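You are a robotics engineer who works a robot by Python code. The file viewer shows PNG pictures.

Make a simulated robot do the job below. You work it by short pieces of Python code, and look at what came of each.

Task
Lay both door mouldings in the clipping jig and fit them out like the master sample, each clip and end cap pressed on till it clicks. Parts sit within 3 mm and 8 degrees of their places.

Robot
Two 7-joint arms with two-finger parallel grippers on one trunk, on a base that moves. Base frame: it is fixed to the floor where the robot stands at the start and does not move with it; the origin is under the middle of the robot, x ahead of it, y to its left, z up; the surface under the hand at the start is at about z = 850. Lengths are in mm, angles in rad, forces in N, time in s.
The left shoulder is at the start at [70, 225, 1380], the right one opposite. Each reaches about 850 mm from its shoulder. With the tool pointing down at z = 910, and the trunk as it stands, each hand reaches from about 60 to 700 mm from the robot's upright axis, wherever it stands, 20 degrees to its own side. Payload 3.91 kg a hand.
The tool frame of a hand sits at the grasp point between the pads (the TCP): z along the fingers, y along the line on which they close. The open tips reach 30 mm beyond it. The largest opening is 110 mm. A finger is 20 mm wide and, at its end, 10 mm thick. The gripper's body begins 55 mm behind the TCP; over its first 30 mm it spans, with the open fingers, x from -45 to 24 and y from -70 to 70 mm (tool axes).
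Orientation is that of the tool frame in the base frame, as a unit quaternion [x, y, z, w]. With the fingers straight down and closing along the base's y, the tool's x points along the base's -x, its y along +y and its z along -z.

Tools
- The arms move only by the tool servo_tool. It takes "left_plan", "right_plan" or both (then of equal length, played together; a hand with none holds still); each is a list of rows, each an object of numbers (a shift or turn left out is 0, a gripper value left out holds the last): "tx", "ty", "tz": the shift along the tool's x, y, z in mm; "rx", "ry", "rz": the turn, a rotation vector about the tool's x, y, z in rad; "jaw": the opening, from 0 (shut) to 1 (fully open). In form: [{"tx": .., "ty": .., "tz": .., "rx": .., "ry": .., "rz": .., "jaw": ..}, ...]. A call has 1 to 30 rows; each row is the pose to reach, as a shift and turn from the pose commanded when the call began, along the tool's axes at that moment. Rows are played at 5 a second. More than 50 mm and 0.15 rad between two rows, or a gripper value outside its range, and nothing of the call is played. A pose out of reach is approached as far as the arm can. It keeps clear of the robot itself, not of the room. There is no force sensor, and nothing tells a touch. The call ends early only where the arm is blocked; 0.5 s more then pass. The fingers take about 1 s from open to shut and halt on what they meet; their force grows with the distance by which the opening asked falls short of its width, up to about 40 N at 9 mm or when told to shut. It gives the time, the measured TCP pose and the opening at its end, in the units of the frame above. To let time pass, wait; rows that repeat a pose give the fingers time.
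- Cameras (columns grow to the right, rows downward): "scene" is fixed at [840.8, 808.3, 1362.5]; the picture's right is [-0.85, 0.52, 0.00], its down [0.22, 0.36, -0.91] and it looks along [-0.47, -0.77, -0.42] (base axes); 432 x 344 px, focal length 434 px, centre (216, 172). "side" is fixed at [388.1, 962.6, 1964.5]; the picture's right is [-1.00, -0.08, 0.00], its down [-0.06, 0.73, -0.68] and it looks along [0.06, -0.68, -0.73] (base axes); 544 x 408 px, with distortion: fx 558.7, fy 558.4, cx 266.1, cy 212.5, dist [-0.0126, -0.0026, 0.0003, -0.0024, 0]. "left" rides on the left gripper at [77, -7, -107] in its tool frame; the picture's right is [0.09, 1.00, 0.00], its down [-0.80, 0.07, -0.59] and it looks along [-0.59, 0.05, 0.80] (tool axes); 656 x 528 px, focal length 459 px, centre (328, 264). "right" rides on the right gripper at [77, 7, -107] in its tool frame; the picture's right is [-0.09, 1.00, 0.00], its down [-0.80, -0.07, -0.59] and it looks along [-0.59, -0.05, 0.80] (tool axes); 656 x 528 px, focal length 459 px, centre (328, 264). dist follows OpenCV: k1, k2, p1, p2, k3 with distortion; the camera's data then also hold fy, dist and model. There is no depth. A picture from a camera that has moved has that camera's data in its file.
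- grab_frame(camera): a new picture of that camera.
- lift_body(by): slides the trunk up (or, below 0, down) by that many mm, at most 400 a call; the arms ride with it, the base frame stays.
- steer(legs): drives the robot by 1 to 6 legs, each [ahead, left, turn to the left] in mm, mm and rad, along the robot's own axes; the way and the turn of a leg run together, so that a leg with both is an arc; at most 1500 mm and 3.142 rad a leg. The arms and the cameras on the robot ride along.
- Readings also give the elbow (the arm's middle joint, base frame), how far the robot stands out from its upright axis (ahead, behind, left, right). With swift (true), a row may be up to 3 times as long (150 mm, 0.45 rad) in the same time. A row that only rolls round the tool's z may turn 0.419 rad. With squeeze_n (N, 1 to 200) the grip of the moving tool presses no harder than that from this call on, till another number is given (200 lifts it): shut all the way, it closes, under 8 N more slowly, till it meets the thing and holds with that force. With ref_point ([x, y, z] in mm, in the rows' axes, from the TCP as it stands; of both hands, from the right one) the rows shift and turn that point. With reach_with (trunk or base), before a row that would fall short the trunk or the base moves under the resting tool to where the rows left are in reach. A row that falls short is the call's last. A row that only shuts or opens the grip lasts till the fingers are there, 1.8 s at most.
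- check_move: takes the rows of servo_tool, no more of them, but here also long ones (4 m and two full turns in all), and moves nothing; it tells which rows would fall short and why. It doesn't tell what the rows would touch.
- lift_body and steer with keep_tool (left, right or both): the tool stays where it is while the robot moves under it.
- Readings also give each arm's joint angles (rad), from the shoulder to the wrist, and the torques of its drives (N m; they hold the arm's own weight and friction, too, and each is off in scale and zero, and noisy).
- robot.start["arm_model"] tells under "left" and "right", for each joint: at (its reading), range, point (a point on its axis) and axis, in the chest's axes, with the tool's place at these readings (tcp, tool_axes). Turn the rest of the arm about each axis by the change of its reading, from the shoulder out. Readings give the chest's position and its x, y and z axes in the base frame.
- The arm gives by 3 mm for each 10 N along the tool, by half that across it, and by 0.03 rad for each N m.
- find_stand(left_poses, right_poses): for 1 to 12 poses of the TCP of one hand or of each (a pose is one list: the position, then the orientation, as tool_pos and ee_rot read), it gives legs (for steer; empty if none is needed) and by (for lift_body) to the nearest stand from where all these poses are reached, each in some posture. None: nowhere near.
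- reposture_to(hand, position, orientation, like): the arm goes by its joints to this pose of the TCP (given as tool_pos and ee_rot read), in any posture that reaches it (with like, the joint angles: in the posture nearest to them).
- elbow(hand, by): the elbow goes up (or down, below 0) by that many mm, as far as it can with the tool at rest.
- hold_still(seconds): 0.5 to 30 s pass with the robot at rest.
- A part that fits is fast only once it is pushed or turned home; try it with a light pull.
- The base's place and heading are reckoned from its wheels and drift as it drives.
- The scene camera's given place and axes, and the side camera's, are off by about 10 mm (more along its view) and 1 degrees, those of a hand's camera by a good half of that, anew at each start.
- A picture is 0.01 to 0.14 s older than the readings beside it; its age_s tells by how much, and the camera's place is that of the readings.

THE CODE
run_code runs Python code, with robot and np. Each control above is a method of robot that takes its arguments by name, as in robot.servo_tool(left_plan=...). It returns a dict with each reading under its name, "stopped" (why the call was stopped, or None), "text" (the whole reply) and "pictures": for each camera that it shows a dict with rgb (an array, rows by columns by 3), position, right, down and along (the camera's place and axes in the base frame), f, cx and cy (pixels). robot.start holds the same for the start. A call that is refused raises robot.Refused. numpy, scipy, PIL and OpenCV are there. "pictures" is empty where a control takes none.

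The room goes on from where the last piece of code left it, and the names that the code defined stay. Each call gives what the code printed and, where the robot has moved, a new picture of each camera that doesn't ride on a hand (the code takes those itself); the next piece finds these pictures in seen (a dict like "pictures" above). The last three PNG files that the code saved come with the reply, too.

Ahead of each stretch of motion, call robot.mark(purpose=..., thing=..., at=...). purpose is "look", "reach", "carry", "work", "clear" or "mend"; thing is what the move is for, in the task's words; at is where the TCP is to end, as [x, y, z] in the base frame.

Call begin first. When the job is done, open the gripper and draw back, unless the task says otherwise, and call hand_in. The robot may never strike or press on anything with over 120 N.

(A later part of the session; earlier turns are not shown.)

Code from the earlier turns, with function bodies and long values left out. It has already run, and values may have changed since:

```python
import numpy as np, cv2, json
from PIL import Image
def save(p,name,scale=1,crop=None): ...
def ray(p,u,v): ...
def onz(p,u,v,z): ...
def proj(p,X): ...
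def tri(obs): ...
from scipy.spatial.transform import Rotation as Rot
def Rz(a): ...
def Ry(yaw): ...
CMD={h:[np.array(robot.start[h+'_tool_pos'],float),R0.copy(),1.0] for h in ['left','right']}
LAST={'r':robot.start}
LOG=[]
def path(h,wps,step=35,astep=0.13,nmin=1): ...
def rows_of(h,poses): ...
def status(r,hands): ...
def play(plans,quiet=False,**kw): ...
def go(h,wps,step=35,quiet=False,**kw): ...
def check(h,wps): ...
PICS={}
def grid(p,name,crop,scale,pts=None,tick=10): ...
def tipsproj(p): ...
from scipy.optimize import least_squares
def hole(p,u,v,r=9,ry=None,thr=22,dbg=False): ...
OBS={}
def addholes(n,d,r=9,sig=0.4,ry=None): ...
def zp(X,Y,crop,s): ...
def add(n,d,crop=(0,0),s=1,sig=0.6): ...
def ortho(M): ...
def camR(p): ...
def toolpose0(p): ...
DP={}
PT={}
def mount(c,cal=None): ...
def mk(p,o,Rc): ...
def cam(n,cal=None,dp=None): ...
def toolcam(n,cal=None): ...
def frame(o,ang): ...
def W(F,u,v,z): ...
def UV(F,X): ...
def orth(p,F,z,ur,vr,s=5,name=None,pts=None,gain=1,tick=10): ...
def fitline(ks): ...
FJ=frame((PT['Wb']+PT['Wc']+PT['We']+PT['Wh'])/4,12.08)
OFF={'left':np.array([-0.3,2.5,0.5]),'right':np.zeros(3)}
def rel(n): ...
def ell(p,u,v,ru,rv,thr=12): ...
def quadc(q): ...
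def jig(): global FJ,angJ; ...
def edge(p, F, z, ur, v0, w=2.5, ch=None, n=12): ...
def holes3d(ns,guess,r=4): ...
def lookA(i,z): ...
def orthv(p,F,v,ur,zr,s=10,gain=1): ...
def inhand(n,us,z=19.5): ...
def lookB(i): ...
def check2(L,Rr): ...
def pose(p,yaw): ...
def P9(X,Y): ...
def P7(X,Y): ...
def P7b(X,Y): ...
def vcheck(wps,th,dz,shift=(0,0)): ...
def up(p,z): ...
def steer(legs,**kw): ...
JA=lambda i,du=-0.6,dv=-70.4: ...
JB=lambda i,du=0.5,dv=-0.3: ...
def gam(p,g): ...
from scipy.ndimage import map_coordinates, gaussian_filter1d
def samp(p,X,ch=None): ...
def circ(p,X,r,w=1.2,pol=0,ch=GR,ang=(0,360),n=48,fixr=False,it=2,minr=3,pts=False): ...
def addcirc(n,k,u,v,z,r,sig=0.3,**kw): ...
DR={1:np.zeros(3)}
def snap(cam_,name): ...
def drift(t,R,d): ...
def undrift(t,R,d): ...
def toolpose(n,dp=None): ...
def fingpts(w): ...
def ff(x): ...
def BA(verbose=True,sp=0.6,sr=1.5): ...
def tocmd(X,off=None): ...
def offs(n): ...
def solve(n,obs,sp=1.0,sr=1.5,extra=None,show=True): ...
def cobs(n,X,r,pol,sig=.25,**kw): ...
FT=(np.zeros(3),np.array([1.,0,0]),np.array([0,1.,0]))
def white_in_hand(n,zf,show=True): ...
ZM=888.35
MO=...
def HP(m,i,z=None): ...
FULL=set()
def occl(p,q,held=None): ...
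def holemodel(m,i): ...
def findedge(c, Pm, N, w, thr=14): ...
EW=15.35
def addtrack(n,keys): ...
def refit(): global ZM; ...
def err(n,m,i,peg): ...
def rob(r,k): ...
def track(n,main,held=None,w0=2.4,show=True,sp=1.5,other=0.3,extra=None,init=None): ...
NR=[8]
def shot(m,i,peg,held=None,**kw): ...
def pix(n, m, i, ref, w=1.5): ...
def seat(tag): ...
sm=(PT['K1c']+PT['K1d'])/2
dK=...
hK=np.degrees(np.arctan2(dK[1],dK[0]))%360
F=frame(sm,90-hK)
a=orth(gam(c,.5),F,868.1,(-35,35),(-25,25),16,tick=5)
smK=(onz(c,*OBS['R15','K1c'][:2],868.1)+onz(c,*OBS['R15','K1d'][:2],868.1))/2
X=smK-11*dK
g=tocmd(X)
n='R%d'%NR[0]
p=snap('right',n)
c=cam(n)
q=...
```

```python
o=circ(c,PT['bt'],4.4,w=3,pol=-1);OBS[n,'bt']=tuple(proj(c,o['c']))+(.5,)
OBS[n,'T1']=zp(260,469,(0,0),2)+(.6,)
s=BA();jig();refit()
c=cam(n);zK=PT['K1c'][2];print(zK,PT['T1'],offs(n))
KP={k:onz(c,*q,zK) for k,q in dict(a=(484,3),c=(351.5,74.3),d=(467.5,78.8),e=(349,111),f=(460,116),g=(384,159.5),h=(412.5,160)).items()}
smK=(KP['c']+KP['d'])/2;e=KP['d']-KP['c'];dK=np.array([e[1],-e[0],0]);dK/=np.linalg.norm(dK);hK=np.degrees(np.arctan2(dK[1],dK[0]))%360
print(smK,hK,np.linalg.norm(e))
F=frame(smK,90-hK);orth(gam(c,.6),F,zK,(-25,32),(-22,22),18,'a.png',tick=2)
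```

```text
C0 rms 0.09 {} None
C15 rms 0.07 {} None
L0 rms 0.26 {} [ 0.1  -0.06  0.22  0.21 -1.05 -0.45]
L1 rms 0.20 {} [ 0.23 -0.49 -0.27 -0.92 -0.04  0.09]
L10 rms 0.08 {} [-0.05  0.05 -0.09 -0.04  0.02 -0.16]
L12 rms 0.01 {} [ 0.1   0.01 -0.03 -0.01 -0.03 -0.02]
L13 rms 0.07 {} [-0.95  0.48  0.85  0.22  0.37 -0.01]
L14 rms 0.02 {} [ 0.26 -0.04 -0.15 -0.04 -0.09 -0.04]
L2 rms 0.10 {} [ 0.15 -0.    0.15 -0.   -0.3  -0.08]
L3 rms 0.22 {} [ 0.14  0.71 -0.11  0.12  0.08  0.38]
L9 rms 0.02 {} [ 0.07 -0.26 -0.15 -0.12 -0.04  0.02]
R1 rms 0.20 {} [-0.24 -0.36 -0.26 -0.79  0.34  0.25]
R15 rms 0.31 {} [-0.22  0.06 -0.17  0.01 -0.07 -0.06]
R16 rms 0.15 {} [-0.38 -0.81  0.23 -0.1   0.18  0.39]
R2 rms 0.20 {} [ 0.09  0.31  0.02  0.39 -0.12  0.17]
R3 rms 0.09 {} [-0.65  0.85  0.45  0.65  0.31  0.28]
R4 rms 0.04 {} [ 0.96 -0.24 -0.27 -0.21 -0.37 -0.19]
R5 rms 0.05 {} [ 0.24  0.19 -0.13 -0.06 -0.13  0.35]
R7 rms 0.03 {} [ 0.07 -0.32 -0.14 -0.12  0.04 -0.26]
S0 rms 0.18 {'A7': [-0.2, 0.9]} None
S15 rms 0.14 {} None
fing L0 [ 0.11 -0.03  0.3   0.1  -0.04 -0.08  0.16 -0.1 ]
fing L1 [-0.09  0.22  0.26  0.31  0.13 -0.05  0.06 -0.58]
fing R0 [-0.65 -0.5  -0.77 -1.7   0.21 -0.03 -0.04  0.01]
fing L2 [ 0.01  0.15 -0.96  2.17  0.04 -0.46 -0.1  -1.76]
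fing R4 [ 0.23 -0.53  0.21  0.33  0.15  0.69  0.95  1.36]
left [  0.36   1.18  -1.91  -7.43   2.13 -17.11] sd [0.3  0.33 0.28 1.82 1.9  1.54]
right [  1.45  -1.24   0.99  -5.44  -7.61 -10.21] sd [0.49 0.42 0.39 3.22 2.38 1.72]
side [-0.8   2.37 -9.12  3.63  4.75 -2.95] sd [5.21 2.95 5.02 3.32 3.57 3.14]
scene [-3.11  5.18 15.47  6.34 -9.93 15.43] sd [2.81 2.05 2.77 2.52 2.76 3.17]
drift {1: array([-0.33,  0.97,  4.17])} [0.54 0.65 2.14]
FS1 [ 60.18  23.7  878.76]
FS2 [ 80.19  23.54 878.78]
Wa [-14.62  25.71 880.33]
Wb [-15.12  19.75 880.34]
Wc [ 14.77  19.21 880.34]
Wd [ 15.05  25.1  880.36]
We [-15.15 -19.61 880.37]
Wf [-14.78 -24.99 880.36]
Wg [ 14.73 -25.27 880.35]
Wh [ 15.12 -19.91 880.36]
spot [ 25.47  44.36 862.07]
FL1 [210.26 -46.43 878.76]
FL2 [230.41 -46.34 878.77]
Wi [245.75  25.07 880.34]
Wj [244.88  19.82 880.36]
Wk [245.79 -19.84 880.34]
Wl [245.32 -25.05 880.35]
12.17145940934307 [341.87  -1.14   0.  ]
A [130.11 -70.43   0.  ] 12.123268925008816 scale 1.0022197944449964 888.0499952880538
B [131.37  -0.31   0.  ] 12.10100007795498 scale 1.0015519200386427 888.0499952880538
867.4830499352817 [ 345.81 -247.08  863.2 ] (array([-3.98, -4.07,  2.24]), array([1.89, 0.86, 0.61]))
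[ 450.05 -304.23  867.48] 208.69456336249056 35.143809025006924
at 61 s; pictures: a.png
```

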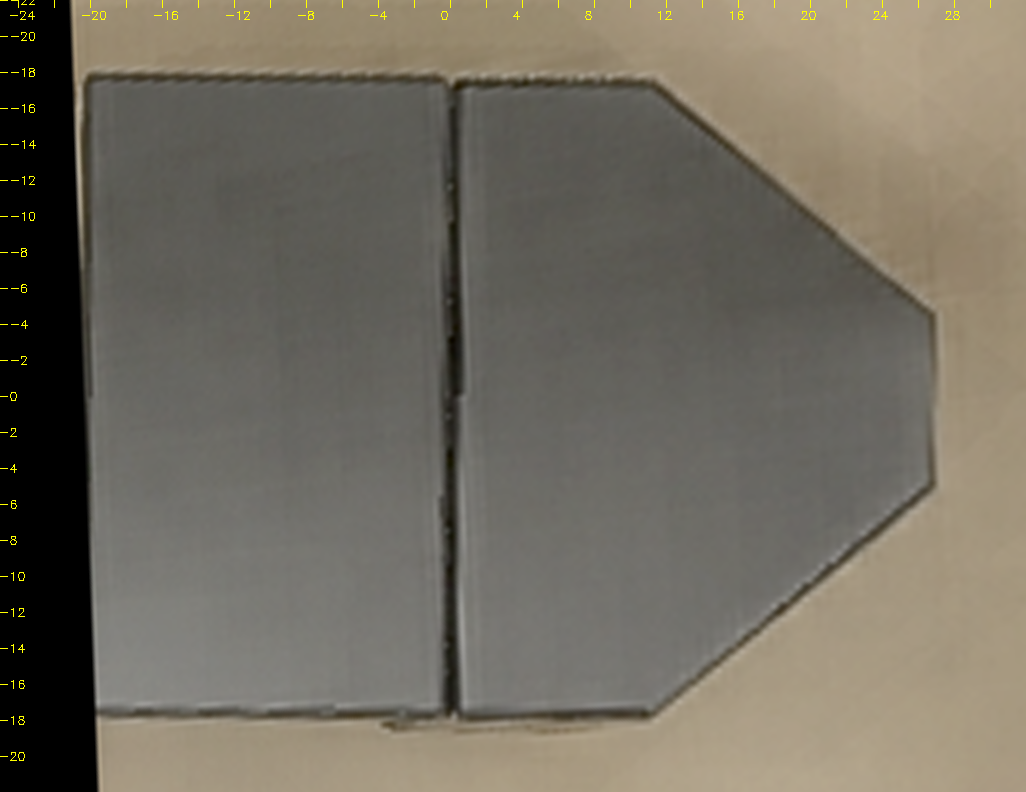

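```python
OFF['right']=offs(n)[0];DYAW=np.degrees(DR[1][2]/1000)
X=smK-10.5*dK;X[2]=zK+27.5
robot.mark(purpose='reach',thing='black end cap',at=X.tolist())
X[2]=zK+30+5;g=tocmd(X)
go('right',[(g+[-6,-1,7],hK-DYAW,0.43,28),(g,None,None,5)])
NR[0]+=1;n='R%d'%NR[0];p=snap('right',n);print(n,offs(n))
c=cam(n)
orth(gam(c,.6),F,zK,(-27,32),(-22,22),18,'a.png',tick=2)
grid(p,'b.png',(0,0,656,400),2)
```

```text
right t=62.2 cmd [ 462.53 -296.76  900.24] meas-cmd [-4.23 -3.84  1.76] rot mrad [ 2.9   4.86 -1.34] w 46.9 stopped: None
R17 (array([-4.16, -3.44,  2.42]), array([2.3 , 4.08, 0.07]))
at 62 s; pictures: scene, side, a.png, b.png
```

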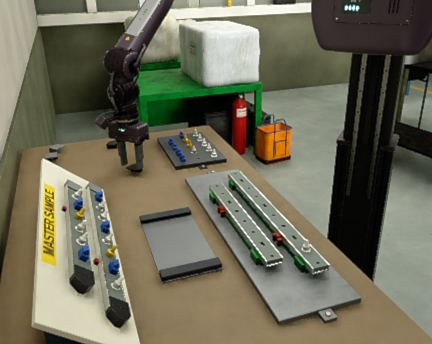

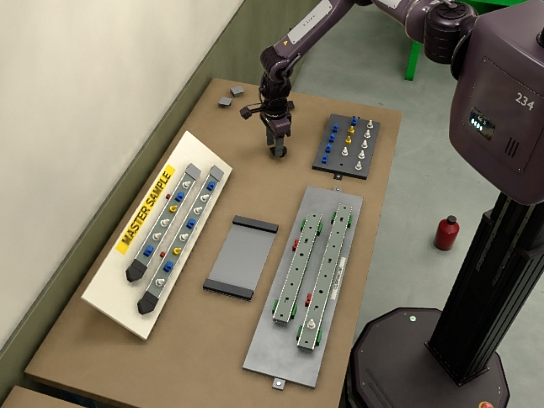

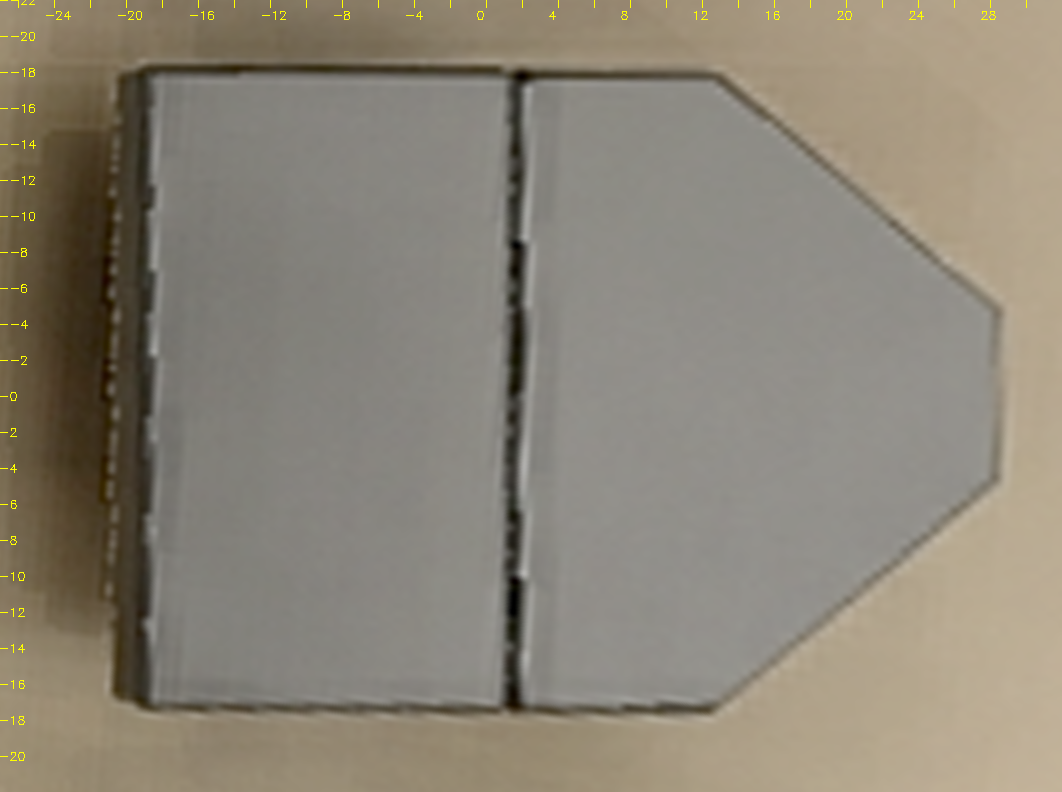

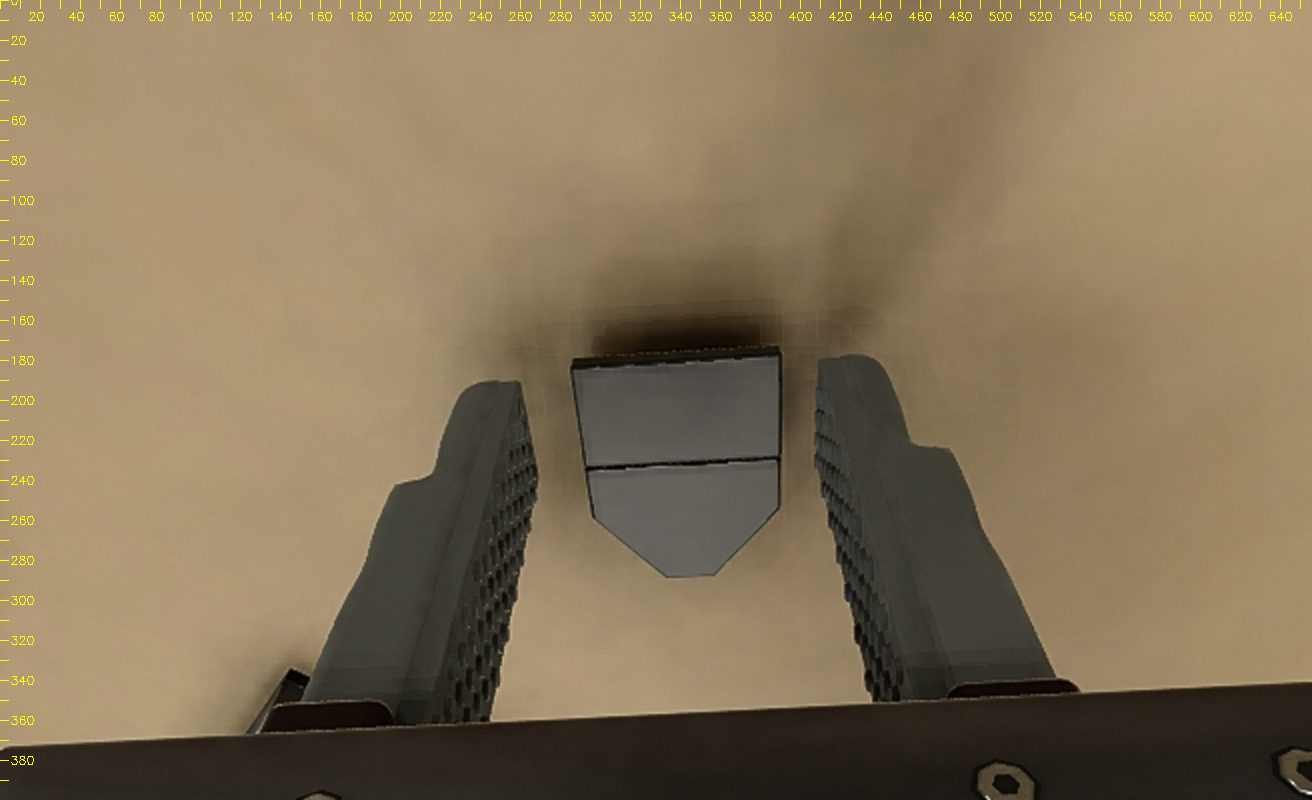

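```python
def prof(c,z,A,B,N,w,s=0.04):
    # mean grey profiles along N at points from A to B (2D, in plane z)
    ss=np.arange(-w,w+1e-9,s);P_=np.linspace(A,B,24);X=np.concatenate([P_[:,None]+np.array(N)*ss[None,:,None],np.full((24,len(ss),1),z)],-1)
    v,ok=samp(c,X);return ss,v,P_
def cap_in_tool(n,z,xs,sg=1,y0=0,show=True,w=2.0,side=(3,17),yw=14):
    """seam near x=xs; sg=+1: plate toward the camera. Returns width, y centre, seam x, yaw"""
    c=toolcam(n);ed=[]
    for s_ in(1,-1):
        ss,v,P_=prof(c,z,[xs+sg*side[0],y0+18*s_],[xs+sg*side[1],y0+18*s_],[0,s_],w)
        g=gaussian_filter1d(v.mean(2),3,axis=1,order=1);k=g.argmax(1);y=y0+s_*(18+ss[k])
        ed.append(least_squares(lambda a:a[0]+a[1]*(P_[:,0]-P_[:,0].mean())-y,[np.median(y),0],loss='cauchy',f_scale=.1).x)
    ss,v,P_=prof(c,z,[xs,y0-yw],[xs,y0+yw],[1,0],w+.5)
    g=gaussian_filter1d(v.mean(2),4,axis=1);x=xs+ss[g.argmin(1)]
    a=least_squares(lambda a:a[0]+a[1]*(P_[:,1]-y0)-x,[np.median(x),0],loss='cauchy',f_scale=.1).x
    o=dict(width=ed[0][0]-ed[1][0],y=(ed[0][0]+ed[1][0])/2,seam=a[0],yaw=-a[1]*1000,sides=(ed[0][1]*1000,ed[1][1]*1000))
    if show: print(n,'z',z,{k:np.round(v,2).tolist() for k,v in o.items()})
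    return o
o=cap_in_tool(n,35.1,-12)
t,R=toolpose(n);dd=R@np.array([o['seam']+10.5,o['y'],0]);dd[2]=0;print(dd)
g=CMD['right'][0]+dd+[0,0,-7.5]
go('right',[(g+[0,0,3.5],None,None),(g,None,None),(g,None,0.0)])
NR[0]+=1;n='R%d'%NR[0];p=snap('right',n);print(n,offs(n))
orth(gam(toolcam(n),.6),FT,27.6,(-42,17),(-24,24),18,'a.png',tick=2)
```

```text
R17 z 35.1 {'width': 35.99, 'y': 1.2, 'seam': -12.06, 'yaw': 11.23, 'sides': [5.44, 7.54]}
[-0.79 -1.81  0.  ]
right t=63.9 cmd [ 461.74 -298.56  892.74] meas-cmd [-4.74 -3.44  1.96] rot mrad [ 0.46  6.31 -1.34] w 34.7 stopped: None
R18 (array([-4.88, -3.13,  2.16]), array([ 1.05,  6.09, -0.39]))
at 64 s; pictures: scene, side, a.png
```

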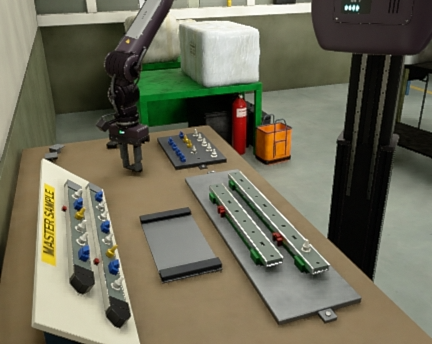

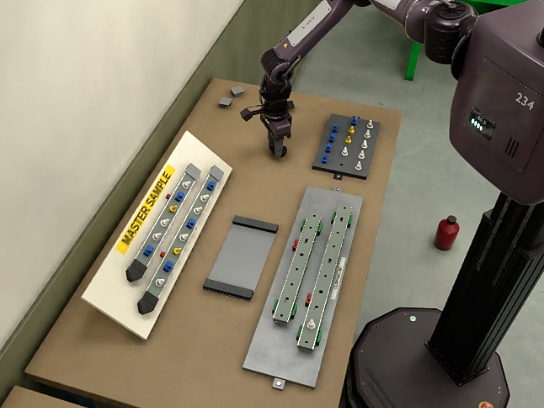

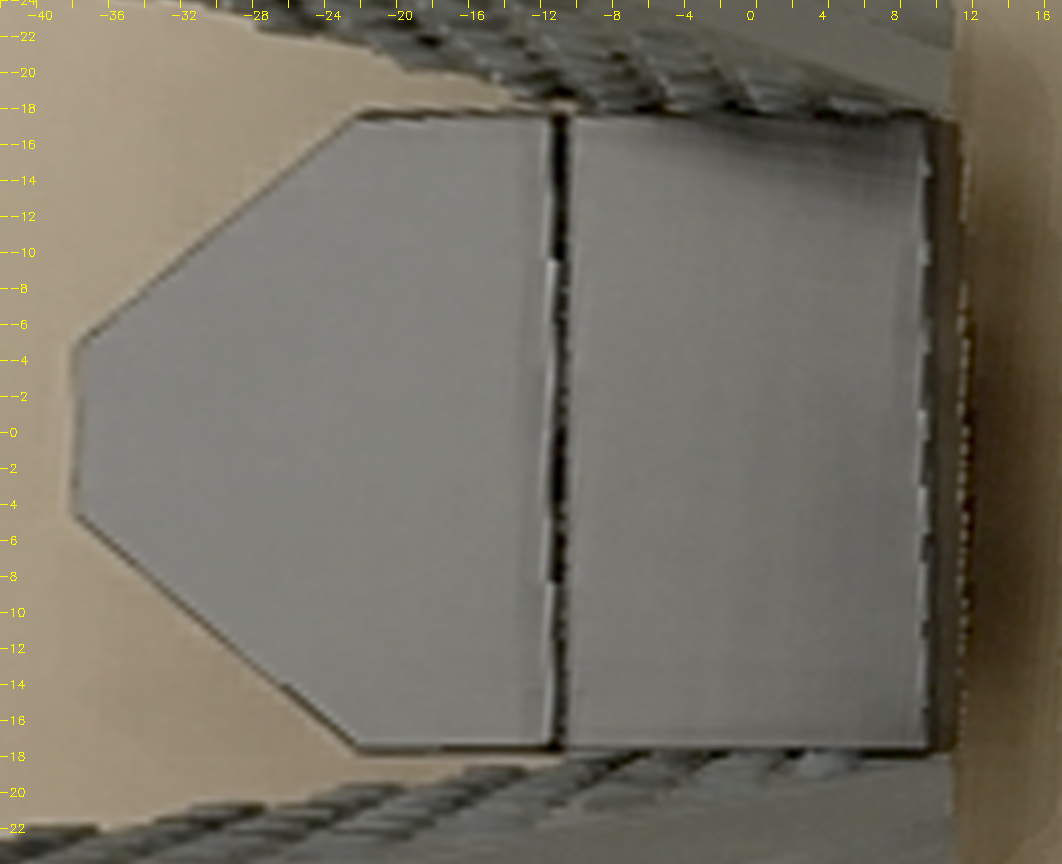

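```python
for k,z,xs,y0 in(('R17',35.1,-12,1.2),(n,27.6,-10.9,0)): cap_in_tool(k,z,xs,y0=y0,side=(-9.5,-3),w=0.9)
YAW=90-12.11-DYAW
CAP=[-10.9+12.35,0,30.7]
Xt=HP('B',7,ZM+30.7)+MO['B']['F'][1]*CAP[0]
robot.mark(purpose='carry',thing='black end cap',at=Xt.tolist())
OFF['right']=np.array([-2.6,-2.3,2.6]);g=tocmd(Xt+[0,0,19]);c=CMD['right'][0].copy()
go('right',[(c+[0,0,5],None,None),(c+[0,2,30],None,None,14),(c*.92+g*.08+[0,0,52],hK-8,None,30),(c*.08+g*.92+[0,0,28],YAW+3,None,34),(g+[0,0,12],YAW,None,25),(g,None,None,6)])
heldcap=lambda q:(q[...,1]>172)&(q[...,0]>275)&(q[...,0]<400)
DP0=np.array([0,0,0,0,0,-1.5])
n,d=shot('B',7,CAP,held=heldcap);cap_in_tool(n,27.6,-10.9,side=(-9.5,-3),w=0.9)
grid(PICS[n],'a.png',(0,0,656,400),2,proj(cam(n),np.array([HP('A',i) for i in range(6,10)]+[HP('B',i) for i in range(5,8)])))
```

```text
R17 z 35.1 {'width': 35.76, 'y': 1.01, 'seam': -12.08, 'yaw': 9.93, 'sides': [-2.62, -4.92]}
R18 z 27.6 {'width': 35.91, 'y': 0.02, 'seam': -10.94, 'yaw': 4.24, 'sides': [-18.15, -16.08]}
right t=70.1 cmd [407.01 284.15 935.15] meas-cmd [-2.71 -2.55  0.45] rot mrad [ 2.81 -0.3   2.97] w 34.7 stopped: None
R19 dp [ 0.06  1.09  0.09 -2.06 -0.13  3.75] sd [0.07 0.06 0.14] | A7 n32 du-0.01 dv0.26 | A9 n31 du0.18 dv0.05 | B6 n32 du-0.05 dv-0.05 | B+ n19 m0.10 s0.27 | B- n18 m0.35 s0.34
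R19 move needed u -0.71 v 0.94 | flange gap 18.07 off [-3.42 -1.44  1.67] [ 1.2  -1.31  6.19]
R19 z 27.6 {'width': 35.86, 'y': 0.08, 'seam': -10.85, 'yaw': -0.0, 'sides': [-7.89, -1.72]}
at 70 s; pictures: scene, side, a.png
```

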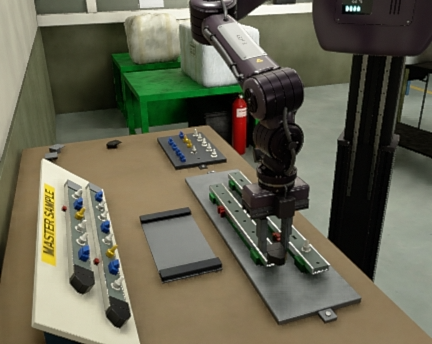

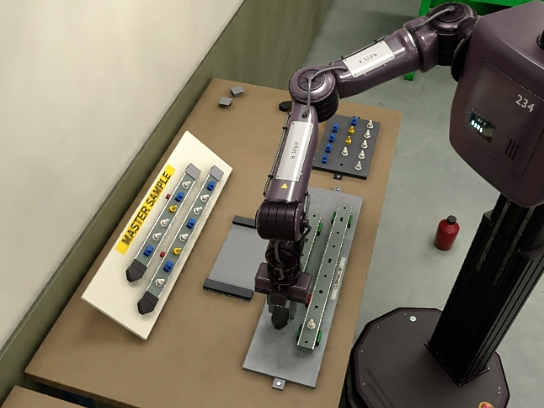

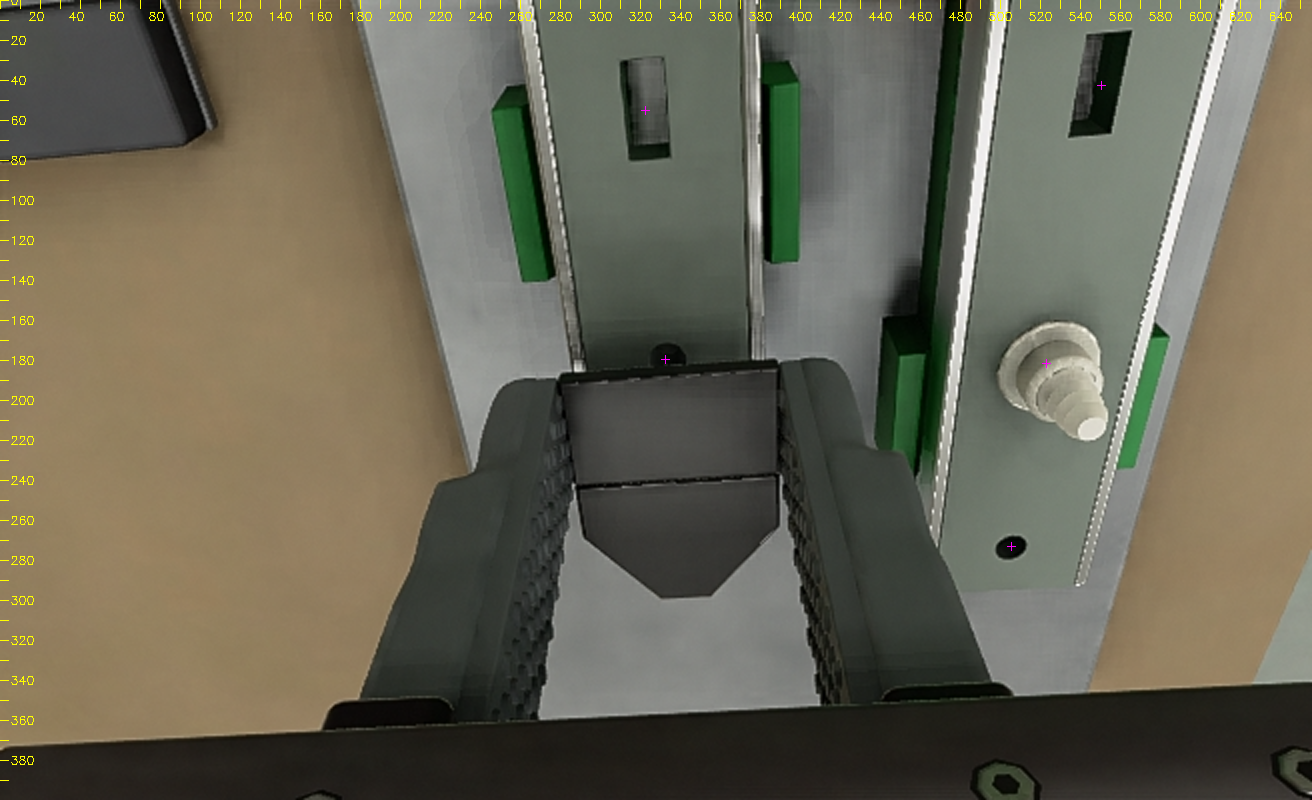

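```python
def occl(p,q,held=None):
    w=max(p['w'],8);u,v=q[...,0],q[...,1]
    d=(w-10.8)/2
    lo=np.interp(v,[183,233,238,350],[280-3*d,276-3.4*d,259-3.4*d,234-4.6*d])-3;hi=np.interp(v,[180,226,230,346],[390+3.05*d,394+3.4*d,410+3.4*d,436+4.6*d])+3
    top=np.interp(u,[150,336,520],[193,182.5,168])-1.5
    o=(v>top)&(u>lo)&(u<hi)
    o|=v>np.interp(u,[0,656],[368,337])-4
    o|=(u<2)|(u>653)|(v<2)
    if held is not None: o|=held(q)
    return o
def track(n,main,held=None,w0=2.4,show=True,sp=1.5,free=False,extra=None,init=None,edges=0.6):
    """free: the other moulding may have shifted; its frame is then updated"""
    p=PICS[n];oth='A' if main=='B' else 'B';sh=np.zeros(2)
    if init is not None: DP[n]=np.array(init,float)
    Fo=MO[oth]['F'];sv=lambda s:Fo[1]*s[0]+Fo[2]*s[1]
    for it,w in enumerate([w0,1.2,0.7,0.6]):
        c=cam(n);items=[]
        for m in MO:
            F=MO[m]['F'];sg=0.12 if m==main else 0.2
            for i in range(len(MO[m]['U'])):
                if (m,i) in FULL: continue
                if (HP(m,i)-c['position'])@c['along']<30: continue
                Pm,N=holemodel(m,i);P2=Pm+(sv(sh) if m==oth else 0)
                vis=~occl(p,proj(c,P2),held)&~occl(p,proj(c,P2+N*(w+.6)),held)
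                if vis.sum()<9: continue
                s=findedge(c,P2[vis],N[vis],w);g=np.isfinite(s)
                if g.sum()>=8: items.append((m+str(i),Pm[vis][g],N[vis][g],proj(c,(P2[vis]+N[vis]*s[:,None])[g]),sg))
            if m!=main or not edges: continue
            L=MO[m]['U'][-1]+12-(24 if (m,len(MO[m]['U'])-1) in FULL else 3);L0=MO[m]['U'][0]-12+(24 if (m,0) in FULL else 3)
            for sgn in(1,-1):
                us=np.arange(L0,L,3.);Pm=np.array([W(F,u,sgn*EW,ZM) for u in us]);N=np.tile(-sgn*F[2],(len(us),1))
                vis=((Pm-c['position'])@c['along']>30);vis[vis]=~occl(p,proj(c,Pm[vis]),held)&~occl(p,proj(c,Pm[vis]+N[vis]*(w+.6)),held)
                if vis.sum()<5: continue
                s=findedge(c,Pm[vis],N[vis],w,thr=20);g=np.isfinite(s)
                if g.sum()>=5: items.append((m+('+' if sgn>0 else '-'),Pm[vis][g],N[vis][g],proj(c,(Pm[vis]+N[vis]*s[:,None])[g]),edges))
        if extra: items+=extra(c,w)
        def res(c,it_,sh):
            nm,Pm,N,q,sg=it_
            d=c['along']+((q[:,:1]-c['cx'])/c['f'])*c['right']+((q[:,1:]-c['cy'])/c['f'])*c['down']
            E=c['position']+d*((Pm[:,2]-c['position'][2])/d[:,2])[:,None]
            r=((E-Pm-(sv(sh) if nm[0]==oth else 0))*N).sum(1)
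            if nm[1] not in '+-' and len(r)>=26 and it>0: r=r-np.clip(np.median(r),-.3,.3)*0.8
            return r
        k=[8,3,1.5,1.5][it]
        def f(d):
            c=cam(n,None,d[:6]);return np.concatenate([(d[:6]-DP0)/[sp,sp,0.7,1.2,1.2,2.5],d[6:]/(0.5 if free else 0.02)]+[rob(res(c,x,d[6:])/x[4],k) for x in items])
        o=least_squares(f,np.r_[DP.get(n,np.zeros(6)),sh]);DP[n]=o.x[:6];sh=o.x[6:]
    c=cam(n);sd=np.sqrt(np.diag(np.linalg.inv(o.jac.T@o.jac)))
    rep=[]
    for x in items:
        r=res(c,x,sh)
        if x[0][1] in '+-': rep.append('%s m%.2f s%.2f'%(x[0],np.median(r),np.std(r)))
        else:
            F=MO[main]['F'];A=np.c_[x[2]@F[1],x[2]@F[2],np.ones(len(r))];k=least_squares(lambda y:np.r_[A@y-r,y[2]*2],np.zeros(3),loss='cauchy',f_scale=.1).x
            rep.append('%s n%d %.2f %.2f'%(x[0],len(r),*k[:2]))
    if free: MO[oth]['F']=(Fo[0]+sv(sh),Fo[1],Fo[2])
    if show: print(n,'dp',o.x[:6],'sh',sh,'sd',sd[:3],'|',' | '.join(rep))
    return sd
heldcap=lambda q:(q[...,1]>np.interp(q[...,0],[280,390],[186,179.5])-1)&(q[...,0]>275)&(q[...,0]<400)
track(n,'B',heldcap,free=True);d=err(n,'B',7,CAP)
```

```text
R19 dp [ 0.38  1.14 -0.33 -0.19 -0.71 -1.32] sh [0.48 0.61] sd [0.07 0.05 0.13] | A7 n32 -0.06 -0.04 | A9 n32 0.03 0.07 | B6 n32 0.04 0.01 | B7 n18 -0.04 -0.08 | B+ m-0.00 s0.23 | B- m0.45 s0.32
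R19 move needed u -0.88 v 0.64 | flange gap 17.65 off [-3.1  -1.4   1.25] [ 3.05 -1.91  1.11]
at 70 s; pictures: none, as the robot has not moved
```

```python
def step(d,dz,st=4):
    c=CMD['right'][0]+[d[0],d[1],0]
    if abs(dz)>st:
        return go('right',[(c+[0,0,np.sign(dz)*st*.8],None,None,50),(c+[0,0,dz],None,None,st)],quiet=True)
    return go('right',[(c+[0,0,dz],None,None,50)],quiet=True)
step(d+MO['B']['F'][1]*0.15,-4)
n,d=shot('B',7,CAP,held=heldcap)
```

```text
R20 dp [ 0.9   0.53 -0.13  1.03 -0.17 -2.32] sh [-0. -0.] sd [0.05 0.05 0.08] | A7 n32 -0.04 -0.03 | A9 n32 -0.03 0.05 | B6 n32 0.03 -0.01 | B+ m0.05 s0.23 | B- m-0.10 s0.35
R20 move needed u 1.74 v -0.99 | flange gap 14.08 off [-2.52 -3.48  1.69] [ 3.88 -1.26  0.04]
at 71 s; pictures: scene, side
```

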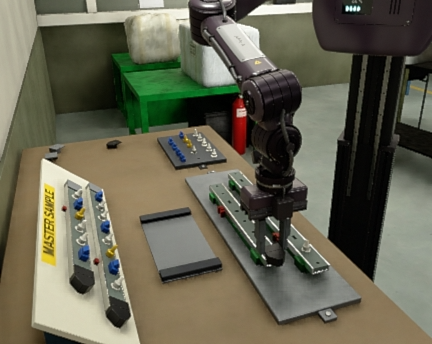

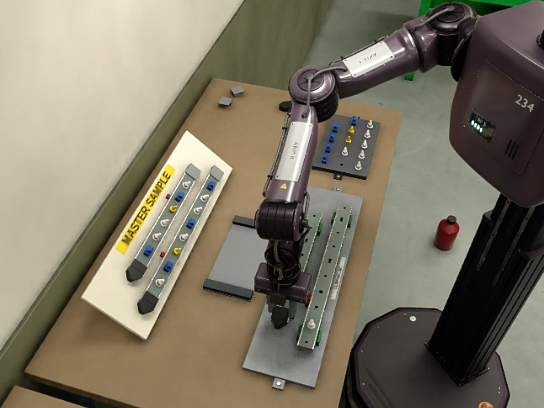

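```python
AM=robot.start['arm_model']['right']
def fk(q):
    T=np.eye(4);J=[]
    for a,pt,q0,qq in zip(AM['axis'],AM['point'],AM['at'],q):
        a=np.array(a,float);a/=np.linalg.norm(a);pt=np.array(pt,float)
        J.append((T[:3,:3]@a,T[:3,:3]@pt+T[:3,3]))
        Rj=Rot.from_rotvec(a*(qq-q0)).as_matrix();M=np.eye(4);M[:3,:3]=Rj;M[:3,3]=pt-Rj@pt;T=T@M
    tcp=T[:3,:3]@np.array(AM['tcp'])+T[:3,3]
    return tcp,T[:3,:3]@np.array(AM['tool_axes']).T,np.array([np.r_[np.cross(a,tcp-p_),a] for a,p_ in J]).T
def jac(r):
    C=np.array(r['chest axes']).T;tcp,R,J=fk(r['right_joint angles'])
    return C@tcp+np.array(r['chest position']),np.vstack([C@J[:3],C@J[3:]])
prev=None
for cm,r in LOG[-22:]:
    q=np.array(r['right_joint angles']);tcp,J=jac(r)
    print('%.1f'%r['t'],'cmd',cm['right'][0],'meas-cmd',np.array(r['right_tool_pos'])-cm['right'][0],'fk-cmd',tcp-cm['right'][0],'dq',None if prev is None else np.round((q-prev)*1000).astype(int),'chest',r['chest position'],r['chest axes'][2][:2]);prev=q
print(J[:3]/1000)
print(np.array(LOG[-2][1]['right_joint torques']),np.array(LOG[-1][1]['right_joint torques']))
```

```text
23.4 cmd [ 378.3 -493.3 1073.8] meas-cmd [ 1.4  0.1 -0.7] fk-cmd [-2.66  3.55  1.92] dq None chest [4.6, -1.5, 1379.2] [0.0037, -0.0015]
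24.4 cmd [ 378.3 -493.3 1073.8] meas-cmd [0.2 0.6 0. ] fk-cmd [-0.48  3.25  3.77] dq [-2  2  2  0  2  0  0] chest [5.8, -1.5, 1380.1] [0.003, -0.0011]
25.6 cmd [ 378.3 -493.3 1073.8] meas-cmd [ 0.7 -1.1 -1.7] fk-cmd [-2.36  1.31  1.78] dq [ 0  0  0  2 -2  0  3] chest [4.8, -4.3, 1378.9] [0.0034, -0.0023]
32.5 cmd [ 378.3 -493.3 1073.8] meas-cmd [0.5 0.8 1.2] fk-cmd [-3.31  3.41  3.32] dq [-5 12 -7 -4 14 11  0] chest [3.0, -0.2, 1379.3] [0.0023, 0.0]
38.6 cmd [ 253.64 -221.55 1035.  ] meas-cmd [-1.74 -2.85  1.  ] fk-cmd [-6.77 -1.73  2.58] dq [  532   613 -1400   733   903  -199  -808] chest [-84.5, 56.7, 1379.1] [0.0011, 0.001]
40.3 cmd [ 262.   -258.34  931.  ] meas-cmd [-3.1  -1.66  0.7 ] fk-cmd [-6.73 -1.87  2.54] dq [ -69 -367 -143 -323  153  -91 -127] chest [-84.3, 56.3, 1379.1] [0.0012, 0.0008]
41.6 cmd [ 263.3  -258.56  896.41] meas-cmd [-2.9  -2.54  2.59] fk-cmd [-6.62 -1.65  4.44] dq [ -13 -115  -10  -94   19  -23    0] chest [-84.4, 56.5, 1379.1] [0.0012, 0.0009]
43.0 cmd [ 263.3  -258.56  941.41] meas-cmd [-2.3  -3.04  3.09] fk-cmd [-6.63 -2.13  3.93] dq [ 13 157  24 119 -31  44  16] chest [-84.7, 56.8, 1379.1] [0.0009, 0.0011]
47.3 cmd [339.9  301.64 945.  ] meas-cmd [-2.4  -2.44  2.5 ] fk-cmd [-5.32 -2.64  5.26] dq [ 1132 -1793  -274  -941  -997    28   970] chest [-82.8, 60.5, 1381.4] [0.0018, 0.0034]
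48.2 cmd [338.84 303.63 934.  ] meas-cmd [-2.94 -2.33  2.9 ] fk-cmd [-5.23 -1.47  5.71] dq [-17 -20 -11 -35  20  -5 -12] chest [-82.8, 60.6, 1381.4] [0.0018, 0.0035]
48.7 cmd [339.82 302.65 930.  ] meas-cmd [-2.82 -1.35  1.6 ] fk-cmd [-6.73 -0.58  4.85] dq [ -9  -4  -3 -12   8   0 -11] chest [-82.7, 60.7, 1381.4] [0.0018, 0.0036]
49.8 cmd [339.72 302.41 920.5 ] meas-cmd [-2.12 -2.71  2.6 ] fk-cmd [-5.8  -1.35  5.68] dq [-14  -5  -9 -18  18  -7 -10] chest [-82.7, 60.3, 1381.4] [0.0018, 0.0033]
50.7 cmd [339.72 302.41 912.  ] meas-cmd [-3.52 -2.21 10.7 ] fk-cmd [-4.99 -1.76 11.84] dq [ -5 -12   0 -26   0   5 -11] chest [-84.3, 57.4, 1380.4] [-0.0002, 0.0016]
51.6 cmd [339.72 302.41 922.5 ] meas-cmd [-1.72 -1.01  1.2 ] fk-cmd [-6.21 -1.41  3.94] dq [ 3 15  6 28 -4 -7  7] chest [-82.8, 60.7, 1381.2] [0.0021, 0.0036]
52.2 cmd [339.72 302.41 924.5 ] meas-cmd [-2.42 -2.41  1.2 ] fk-cmd [-5.83 -1.46  4.81] dq [ 4  2  3  5 -5  0  4] chest [-83.0, 60.5, 1381.4] [0.002, 0.0035]
54.1 cmd [339.72 298.41 962.5 ] meas-cmd [-2.02 -3.61  2.5 ] fk-cmd [-4.95 -2.72  4.05] dq [ 75  44  19 109 -63  31  66] chest [-83.0, 59.3, 1379.7] [0.0018, 0.0032]
58.8 cmd [ 454.57 -270.35  923.  ] meas-cmd [-4.27 -4.25  0.  ] fk-cmd [-7.81 -3.21  3.43] dq [  101  1457  -375   282   396   147 -3574] chest [-82.7, 56.9, 1377.3] [0.0018, 0.0009]
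60.6 cmd [ 406.86 -303.48  904.62] meas-cmd [-4.26 -3.72  1.78] fk-cmd [-6.79 -1.73  4.85] dq [-77 112 -38  65 116 -14 -74] chest [-82.9, 56.5, 1377.3] [0.0017, 0.0006]
62.2 cmd [ 462.53 -296.76  900.24] meas-cmd [-4.23 -3.84  1.76] fk-cmd [-7.57 -1.48  4.88] dq [  -1 -184   -6 -197    5  107  159] chest [-83.5, 56.5, 1381.9] [0.0018, 0.0007]
63.9 cmd [ 461.74 -298.56  892.74] meas-cmd [-4.74 -3.44  1.96] fk-cmd [-8.6  -1.89  4.73] dq [-21 -17 -14 -14  33   8  11] chest [-83.5, 56.5, 1381.9] [0.0019, 0.0007]
70.1 cmd [407.01 284.15 935.15] meas-cmd [-2.71 -2.55  0.45] fk-cmd [-7.89 -2.6   3.86] dq [  -67 -1340   468  -351  -503  -249  3225] chest [-83.6, 59.3, 1380.9] [0.0021, 0.0033]
70.9 cmd [407.49 283.3  931.15] meas-cmd [-4.19 -4.1   1.45] fk-cmd [-7.49 -3.48  4.61] dq [-5  3 -3 -2  7 -2 -5] chest [-83.6, 59.4, 1380.9] [0.0021, 0.0033]
[[ 0.38  0.43 -0.03 -0.36  0.04 -0.19  0.  ]
 [ 0.24 -0.4   0.32  0.11  0.26  0.03 -0.  ]
 [ 0.46 -0.04  0.25  0.04  0.   -0.   -0.  ]]
[26.53 -0.42  6.59  0.85 -0.01  0.14 -0.03] [26.75 -0.54  6.28  0.72 -0.05  0.03  0.02]
at 71 s; pictures: none, as the robot has not moved
```

```python
n,d=shot('B',7,CAP,held=heldcap)
print(PICS[n]['position'],PICS['R20']['position'],PICS[n]['age_s'],PICS['R20']['age_s'])
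cap_in_tool(n,27.6,-10.9,side=(-9.5,-3),w=0.9)
for k in ['R7','R8','R9','R10','R19','R20']: print(k,PICS[k]['age_s'])
# joint motion for a pure descent and for side steps (least-norm)
tcp,J=jac(LAST['r']);Jp=np.linalg.pinv(np.vstack([J[:3]/1000,J[3:]]))
for nm,v in dict(down=[0,0,-1],u=FJ[1],v=FJ[2]).items(): print(nm,Jp@np.r_[v,0,0,0])
print('null',np.linalg.svd(np.vstack([J[:3]/1000,J[3:]]))[2][-1])
```

```text
R21 dp [ 0.92  0.52 -0.12  0.74  0.02 -2.44] sh [-0.01 -0.  ] sd [0.06 0.05 0.12] | A7 n32 -0.04 -0.03 | A9 n32 -0.03 0.07 | B6 n32 0.02 0.01 | B+ m0.03 s0.20 | B- m-0.04 s0.34
R21 move needed u 1.75 v -1.01 | flange gap 14.09 off [-2.49 -3.49  1.7 ] [ 3.59 -1.07 -0.08]
[ 381.6  205.3 1040.1] [ 381.6  205.3 1040.1] 0.094 0.094
R21 z 27.6 {'width': 35.86, 'y': 0.08, 'seam': -10.85, 'yaw': -1.28, 'sides': [-8.31, 1.54]}
R7 0.109
R8 0.093
R9 0.11
R10 0.094
R19 0.103
R20 0.094
down [-1.53 -1.08 -0.98 -2.54  2.   -0.09 -1.36]
u [ 0.27 -3.84 -0.26 -5.61  0.01  1.4  -1.49]
v [ 0.43  0.17 -0.34 -2.74  0.43  1.4  -2.69]
null [ 0.34 -0.05 -0.66  0.12  0.31  0.49  0.31]
at 71 s; pictures: none, as the robot has not moved
```

```python
def slow(d,dz,k=3):
    c=CMD['right'][0];e=c+[d[0],d[1],dz]
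    return play({'right':[(c+(e-c)*s,CMD['right'][1],CMD['right'][2]) for s in np.sin(np.linspace(0,np.pi/2,k+1))[1:]]},quiet=True)
slow(d+MO['B']['F'][1]*0.1,0)
n,d=shot('B',7,CAP,held=heldcap)
```

```text
R22 dp [ 0.37 -0.35  0.19  1.03  0.31 -1.75] sh [-0.01 -0.  ] sd [0.05 0.03 0.11] | A7 n32 -0.04 -0.04 | A9 n32 0.02 0.04 | B6 n32 0.01 -0.03 | B+ m0.05 s0.12 | B- m0.20 s0.33
R22 move needed u -0.40 v -0.22 | flange gap 14.25 off [-2.2  -3.24  1.86] [ 3.76 -1.07 -0.14]
at 72 s; pictures: scene, side
```

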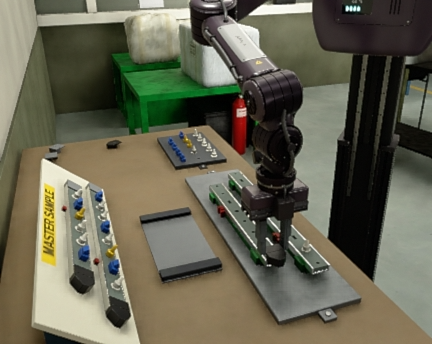

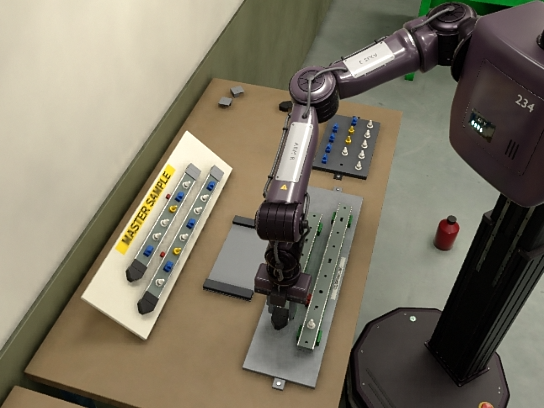

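```python
slow(MO['B']['F'][2]*-0.2,-5)
n,d=shot('B',7,CAP,held=heldcap)
```

```text
R23 dp [ 0.5   1.2   0.33  1.4   0.05 -1.63] sh [-0.01 -0.  ] sd [0.06 0.05 0.11] | A7 n32 -0.09 -0.07 | A9 n32 -0.00 0.04 | B6 n32 0.07 0.00 | B7 n9 -0.08 -0.04 | B+ m0.05 s0.15 | B- m0.35 s0.29
R23 move needed u -0.39 v 0.28 | flange gap 13.19 off [-2.52 -3.2   5.8 ] [ 3.96 -1.58  0.38]
at 73 s; pictures: scene, side
```

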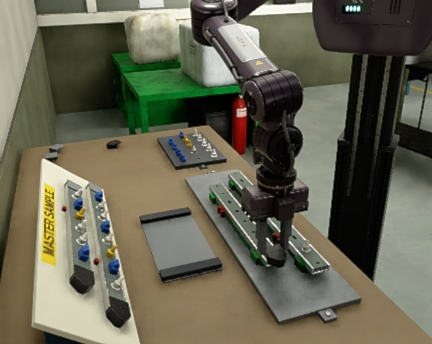

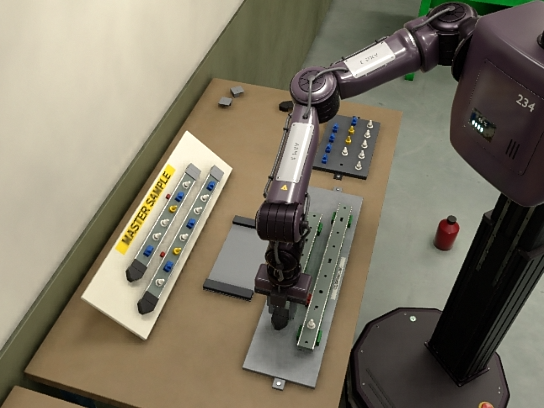

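```python
for k in('R7','R8','R14'): track(k,'B',free=False,init=np.zeros(6),show=False)
FB_=MO['B']['F'];FA_=MO['A']['F']
a=np.hstack([orth(cam(k),FB_,ZM,(150,178),(-22,22),14,tick=2) for k in('R7','R8','R14')])
Image.fromarray(a).save('a.png')
cap_in_tool(n,27.6,-10.9,side=(-9.5,-3),w=0.9)
Image.fromarray(np.hstack([grid(gam(PICS[k],.7),None,(275,160,400,305),5) for k in('R22',n)])).save('b.png')
snap('scene','C21');grid(gam(PICS['C21'],.7),'c.png',(245,225,305,280),14)
```

```text
R23 z 27.6 {'width': 35.85, 'y': 0.08, 'seam': -10.85, 'yaw': -1.44, 'sides': [-7.89, 2.03]}
at 73 s; pictures: a.png, b.png, c.png
```

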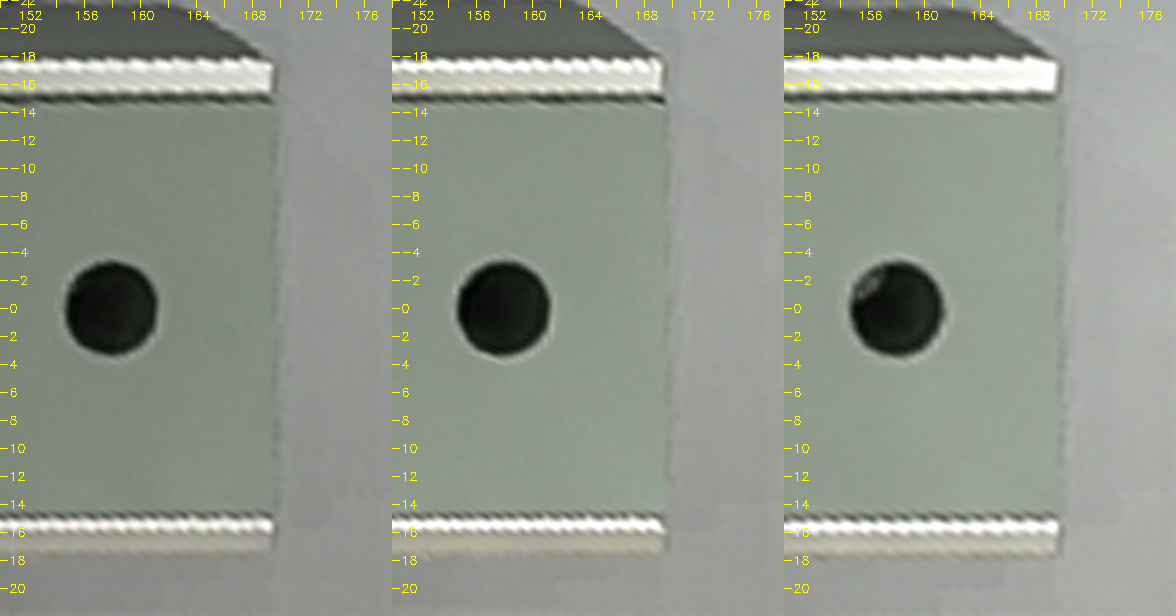

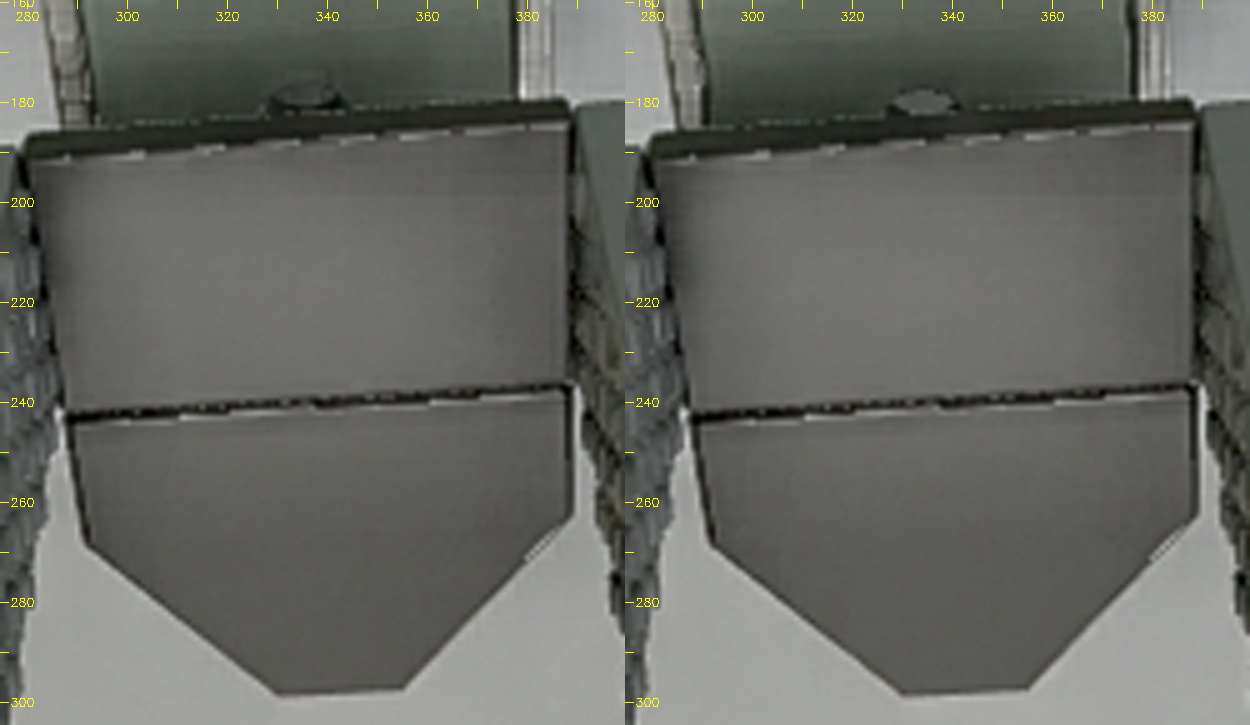

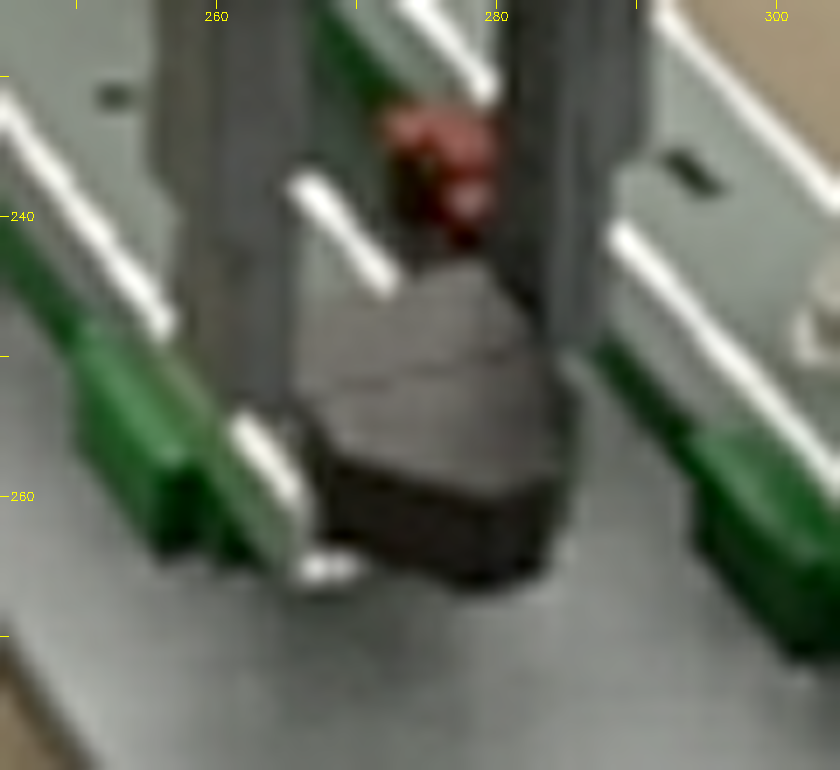

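```python
robot.mark(purpose='mend',thing='black end cap',at=Xt.tolist())
CAP=[1.9,0.08,30.3]
c=CMD['right'][0].copy();U_=MO['B']['F'][1];V_=MO['B']['F'][2];sft=U_*0.9+V_*0.2
go('right',[(c+[0,0,5.5],None,None,3),(c+sft+[0,0,5.5],None,None),(c+sft+[0,0,0.5],None,None,1.7)],quiet=True)
n,d=shot('B',7,CAP,held=heldcap);print(LAST['r']['right_joint torques'])
```

```text
R24 dp [ 0.88  0.37  0.96  1.18  0.37 -2.32] sh [-0.01 -0.  ] sd [0.02 0.04 0.09] | A7 n32 -0.05 -0.03 | A9 n32 -0.10 0.01 | B6 n32 0.02 -0.05 | B7 n8 -0.06 -0.01 | B+ m0.10 s0.22 | B- m0.48 s0.35
R24 move needed u -1.29 v -0.07 | flange gap 11.67 off [-2.18 -2.81  3.37] [ 3.91 -1.26 -0.16]
[26.99, -0.33, 6.2, 1.16, 0.03, -0.07, 0.03]
at 74 s; pictures: scene, side
```

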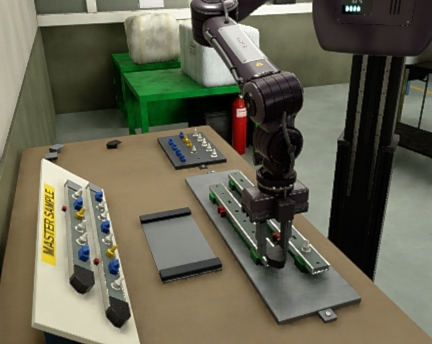

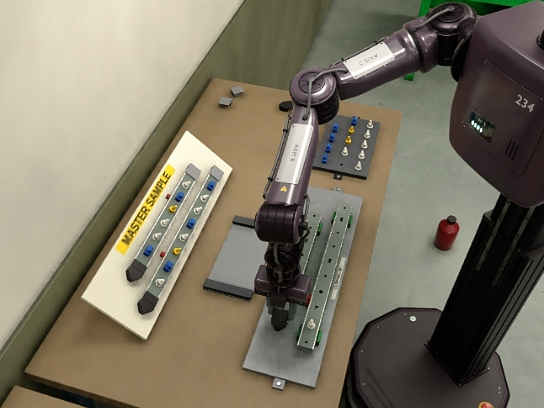

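```python
robot.mark(purpose='work',thing='black end cap',at=Xt.tolist())
slow(d*1.05,-2.5)
n,d=shot('B',7,CAP,held=heldcap);print(LAST['r']['right_joint torques'])
```

```text
R25 dp [ 0.71  0.3   0.97  0.42  0.42 -2.2 ] sh [-0.01  0.  ] sd [0.02 0.04 0.1 ] | A7 n32 -0.07 -0.03 | A9 n31 -0.02 0.06 | B6 n32 -0.01 0.03 | B+ m0.10 s0.18 | B- m0.50 s0.34
R25 move needed u -0.31 v -0.31 | flange gap 8.08 off [-1.81 -2.56  2.29] [ 5.81 -1.43  0.55]
[26.05, 0.27, 5.89, 0.85, -0.18, 0.09, -0.02]
at 75 s; pictures: scene, side
```

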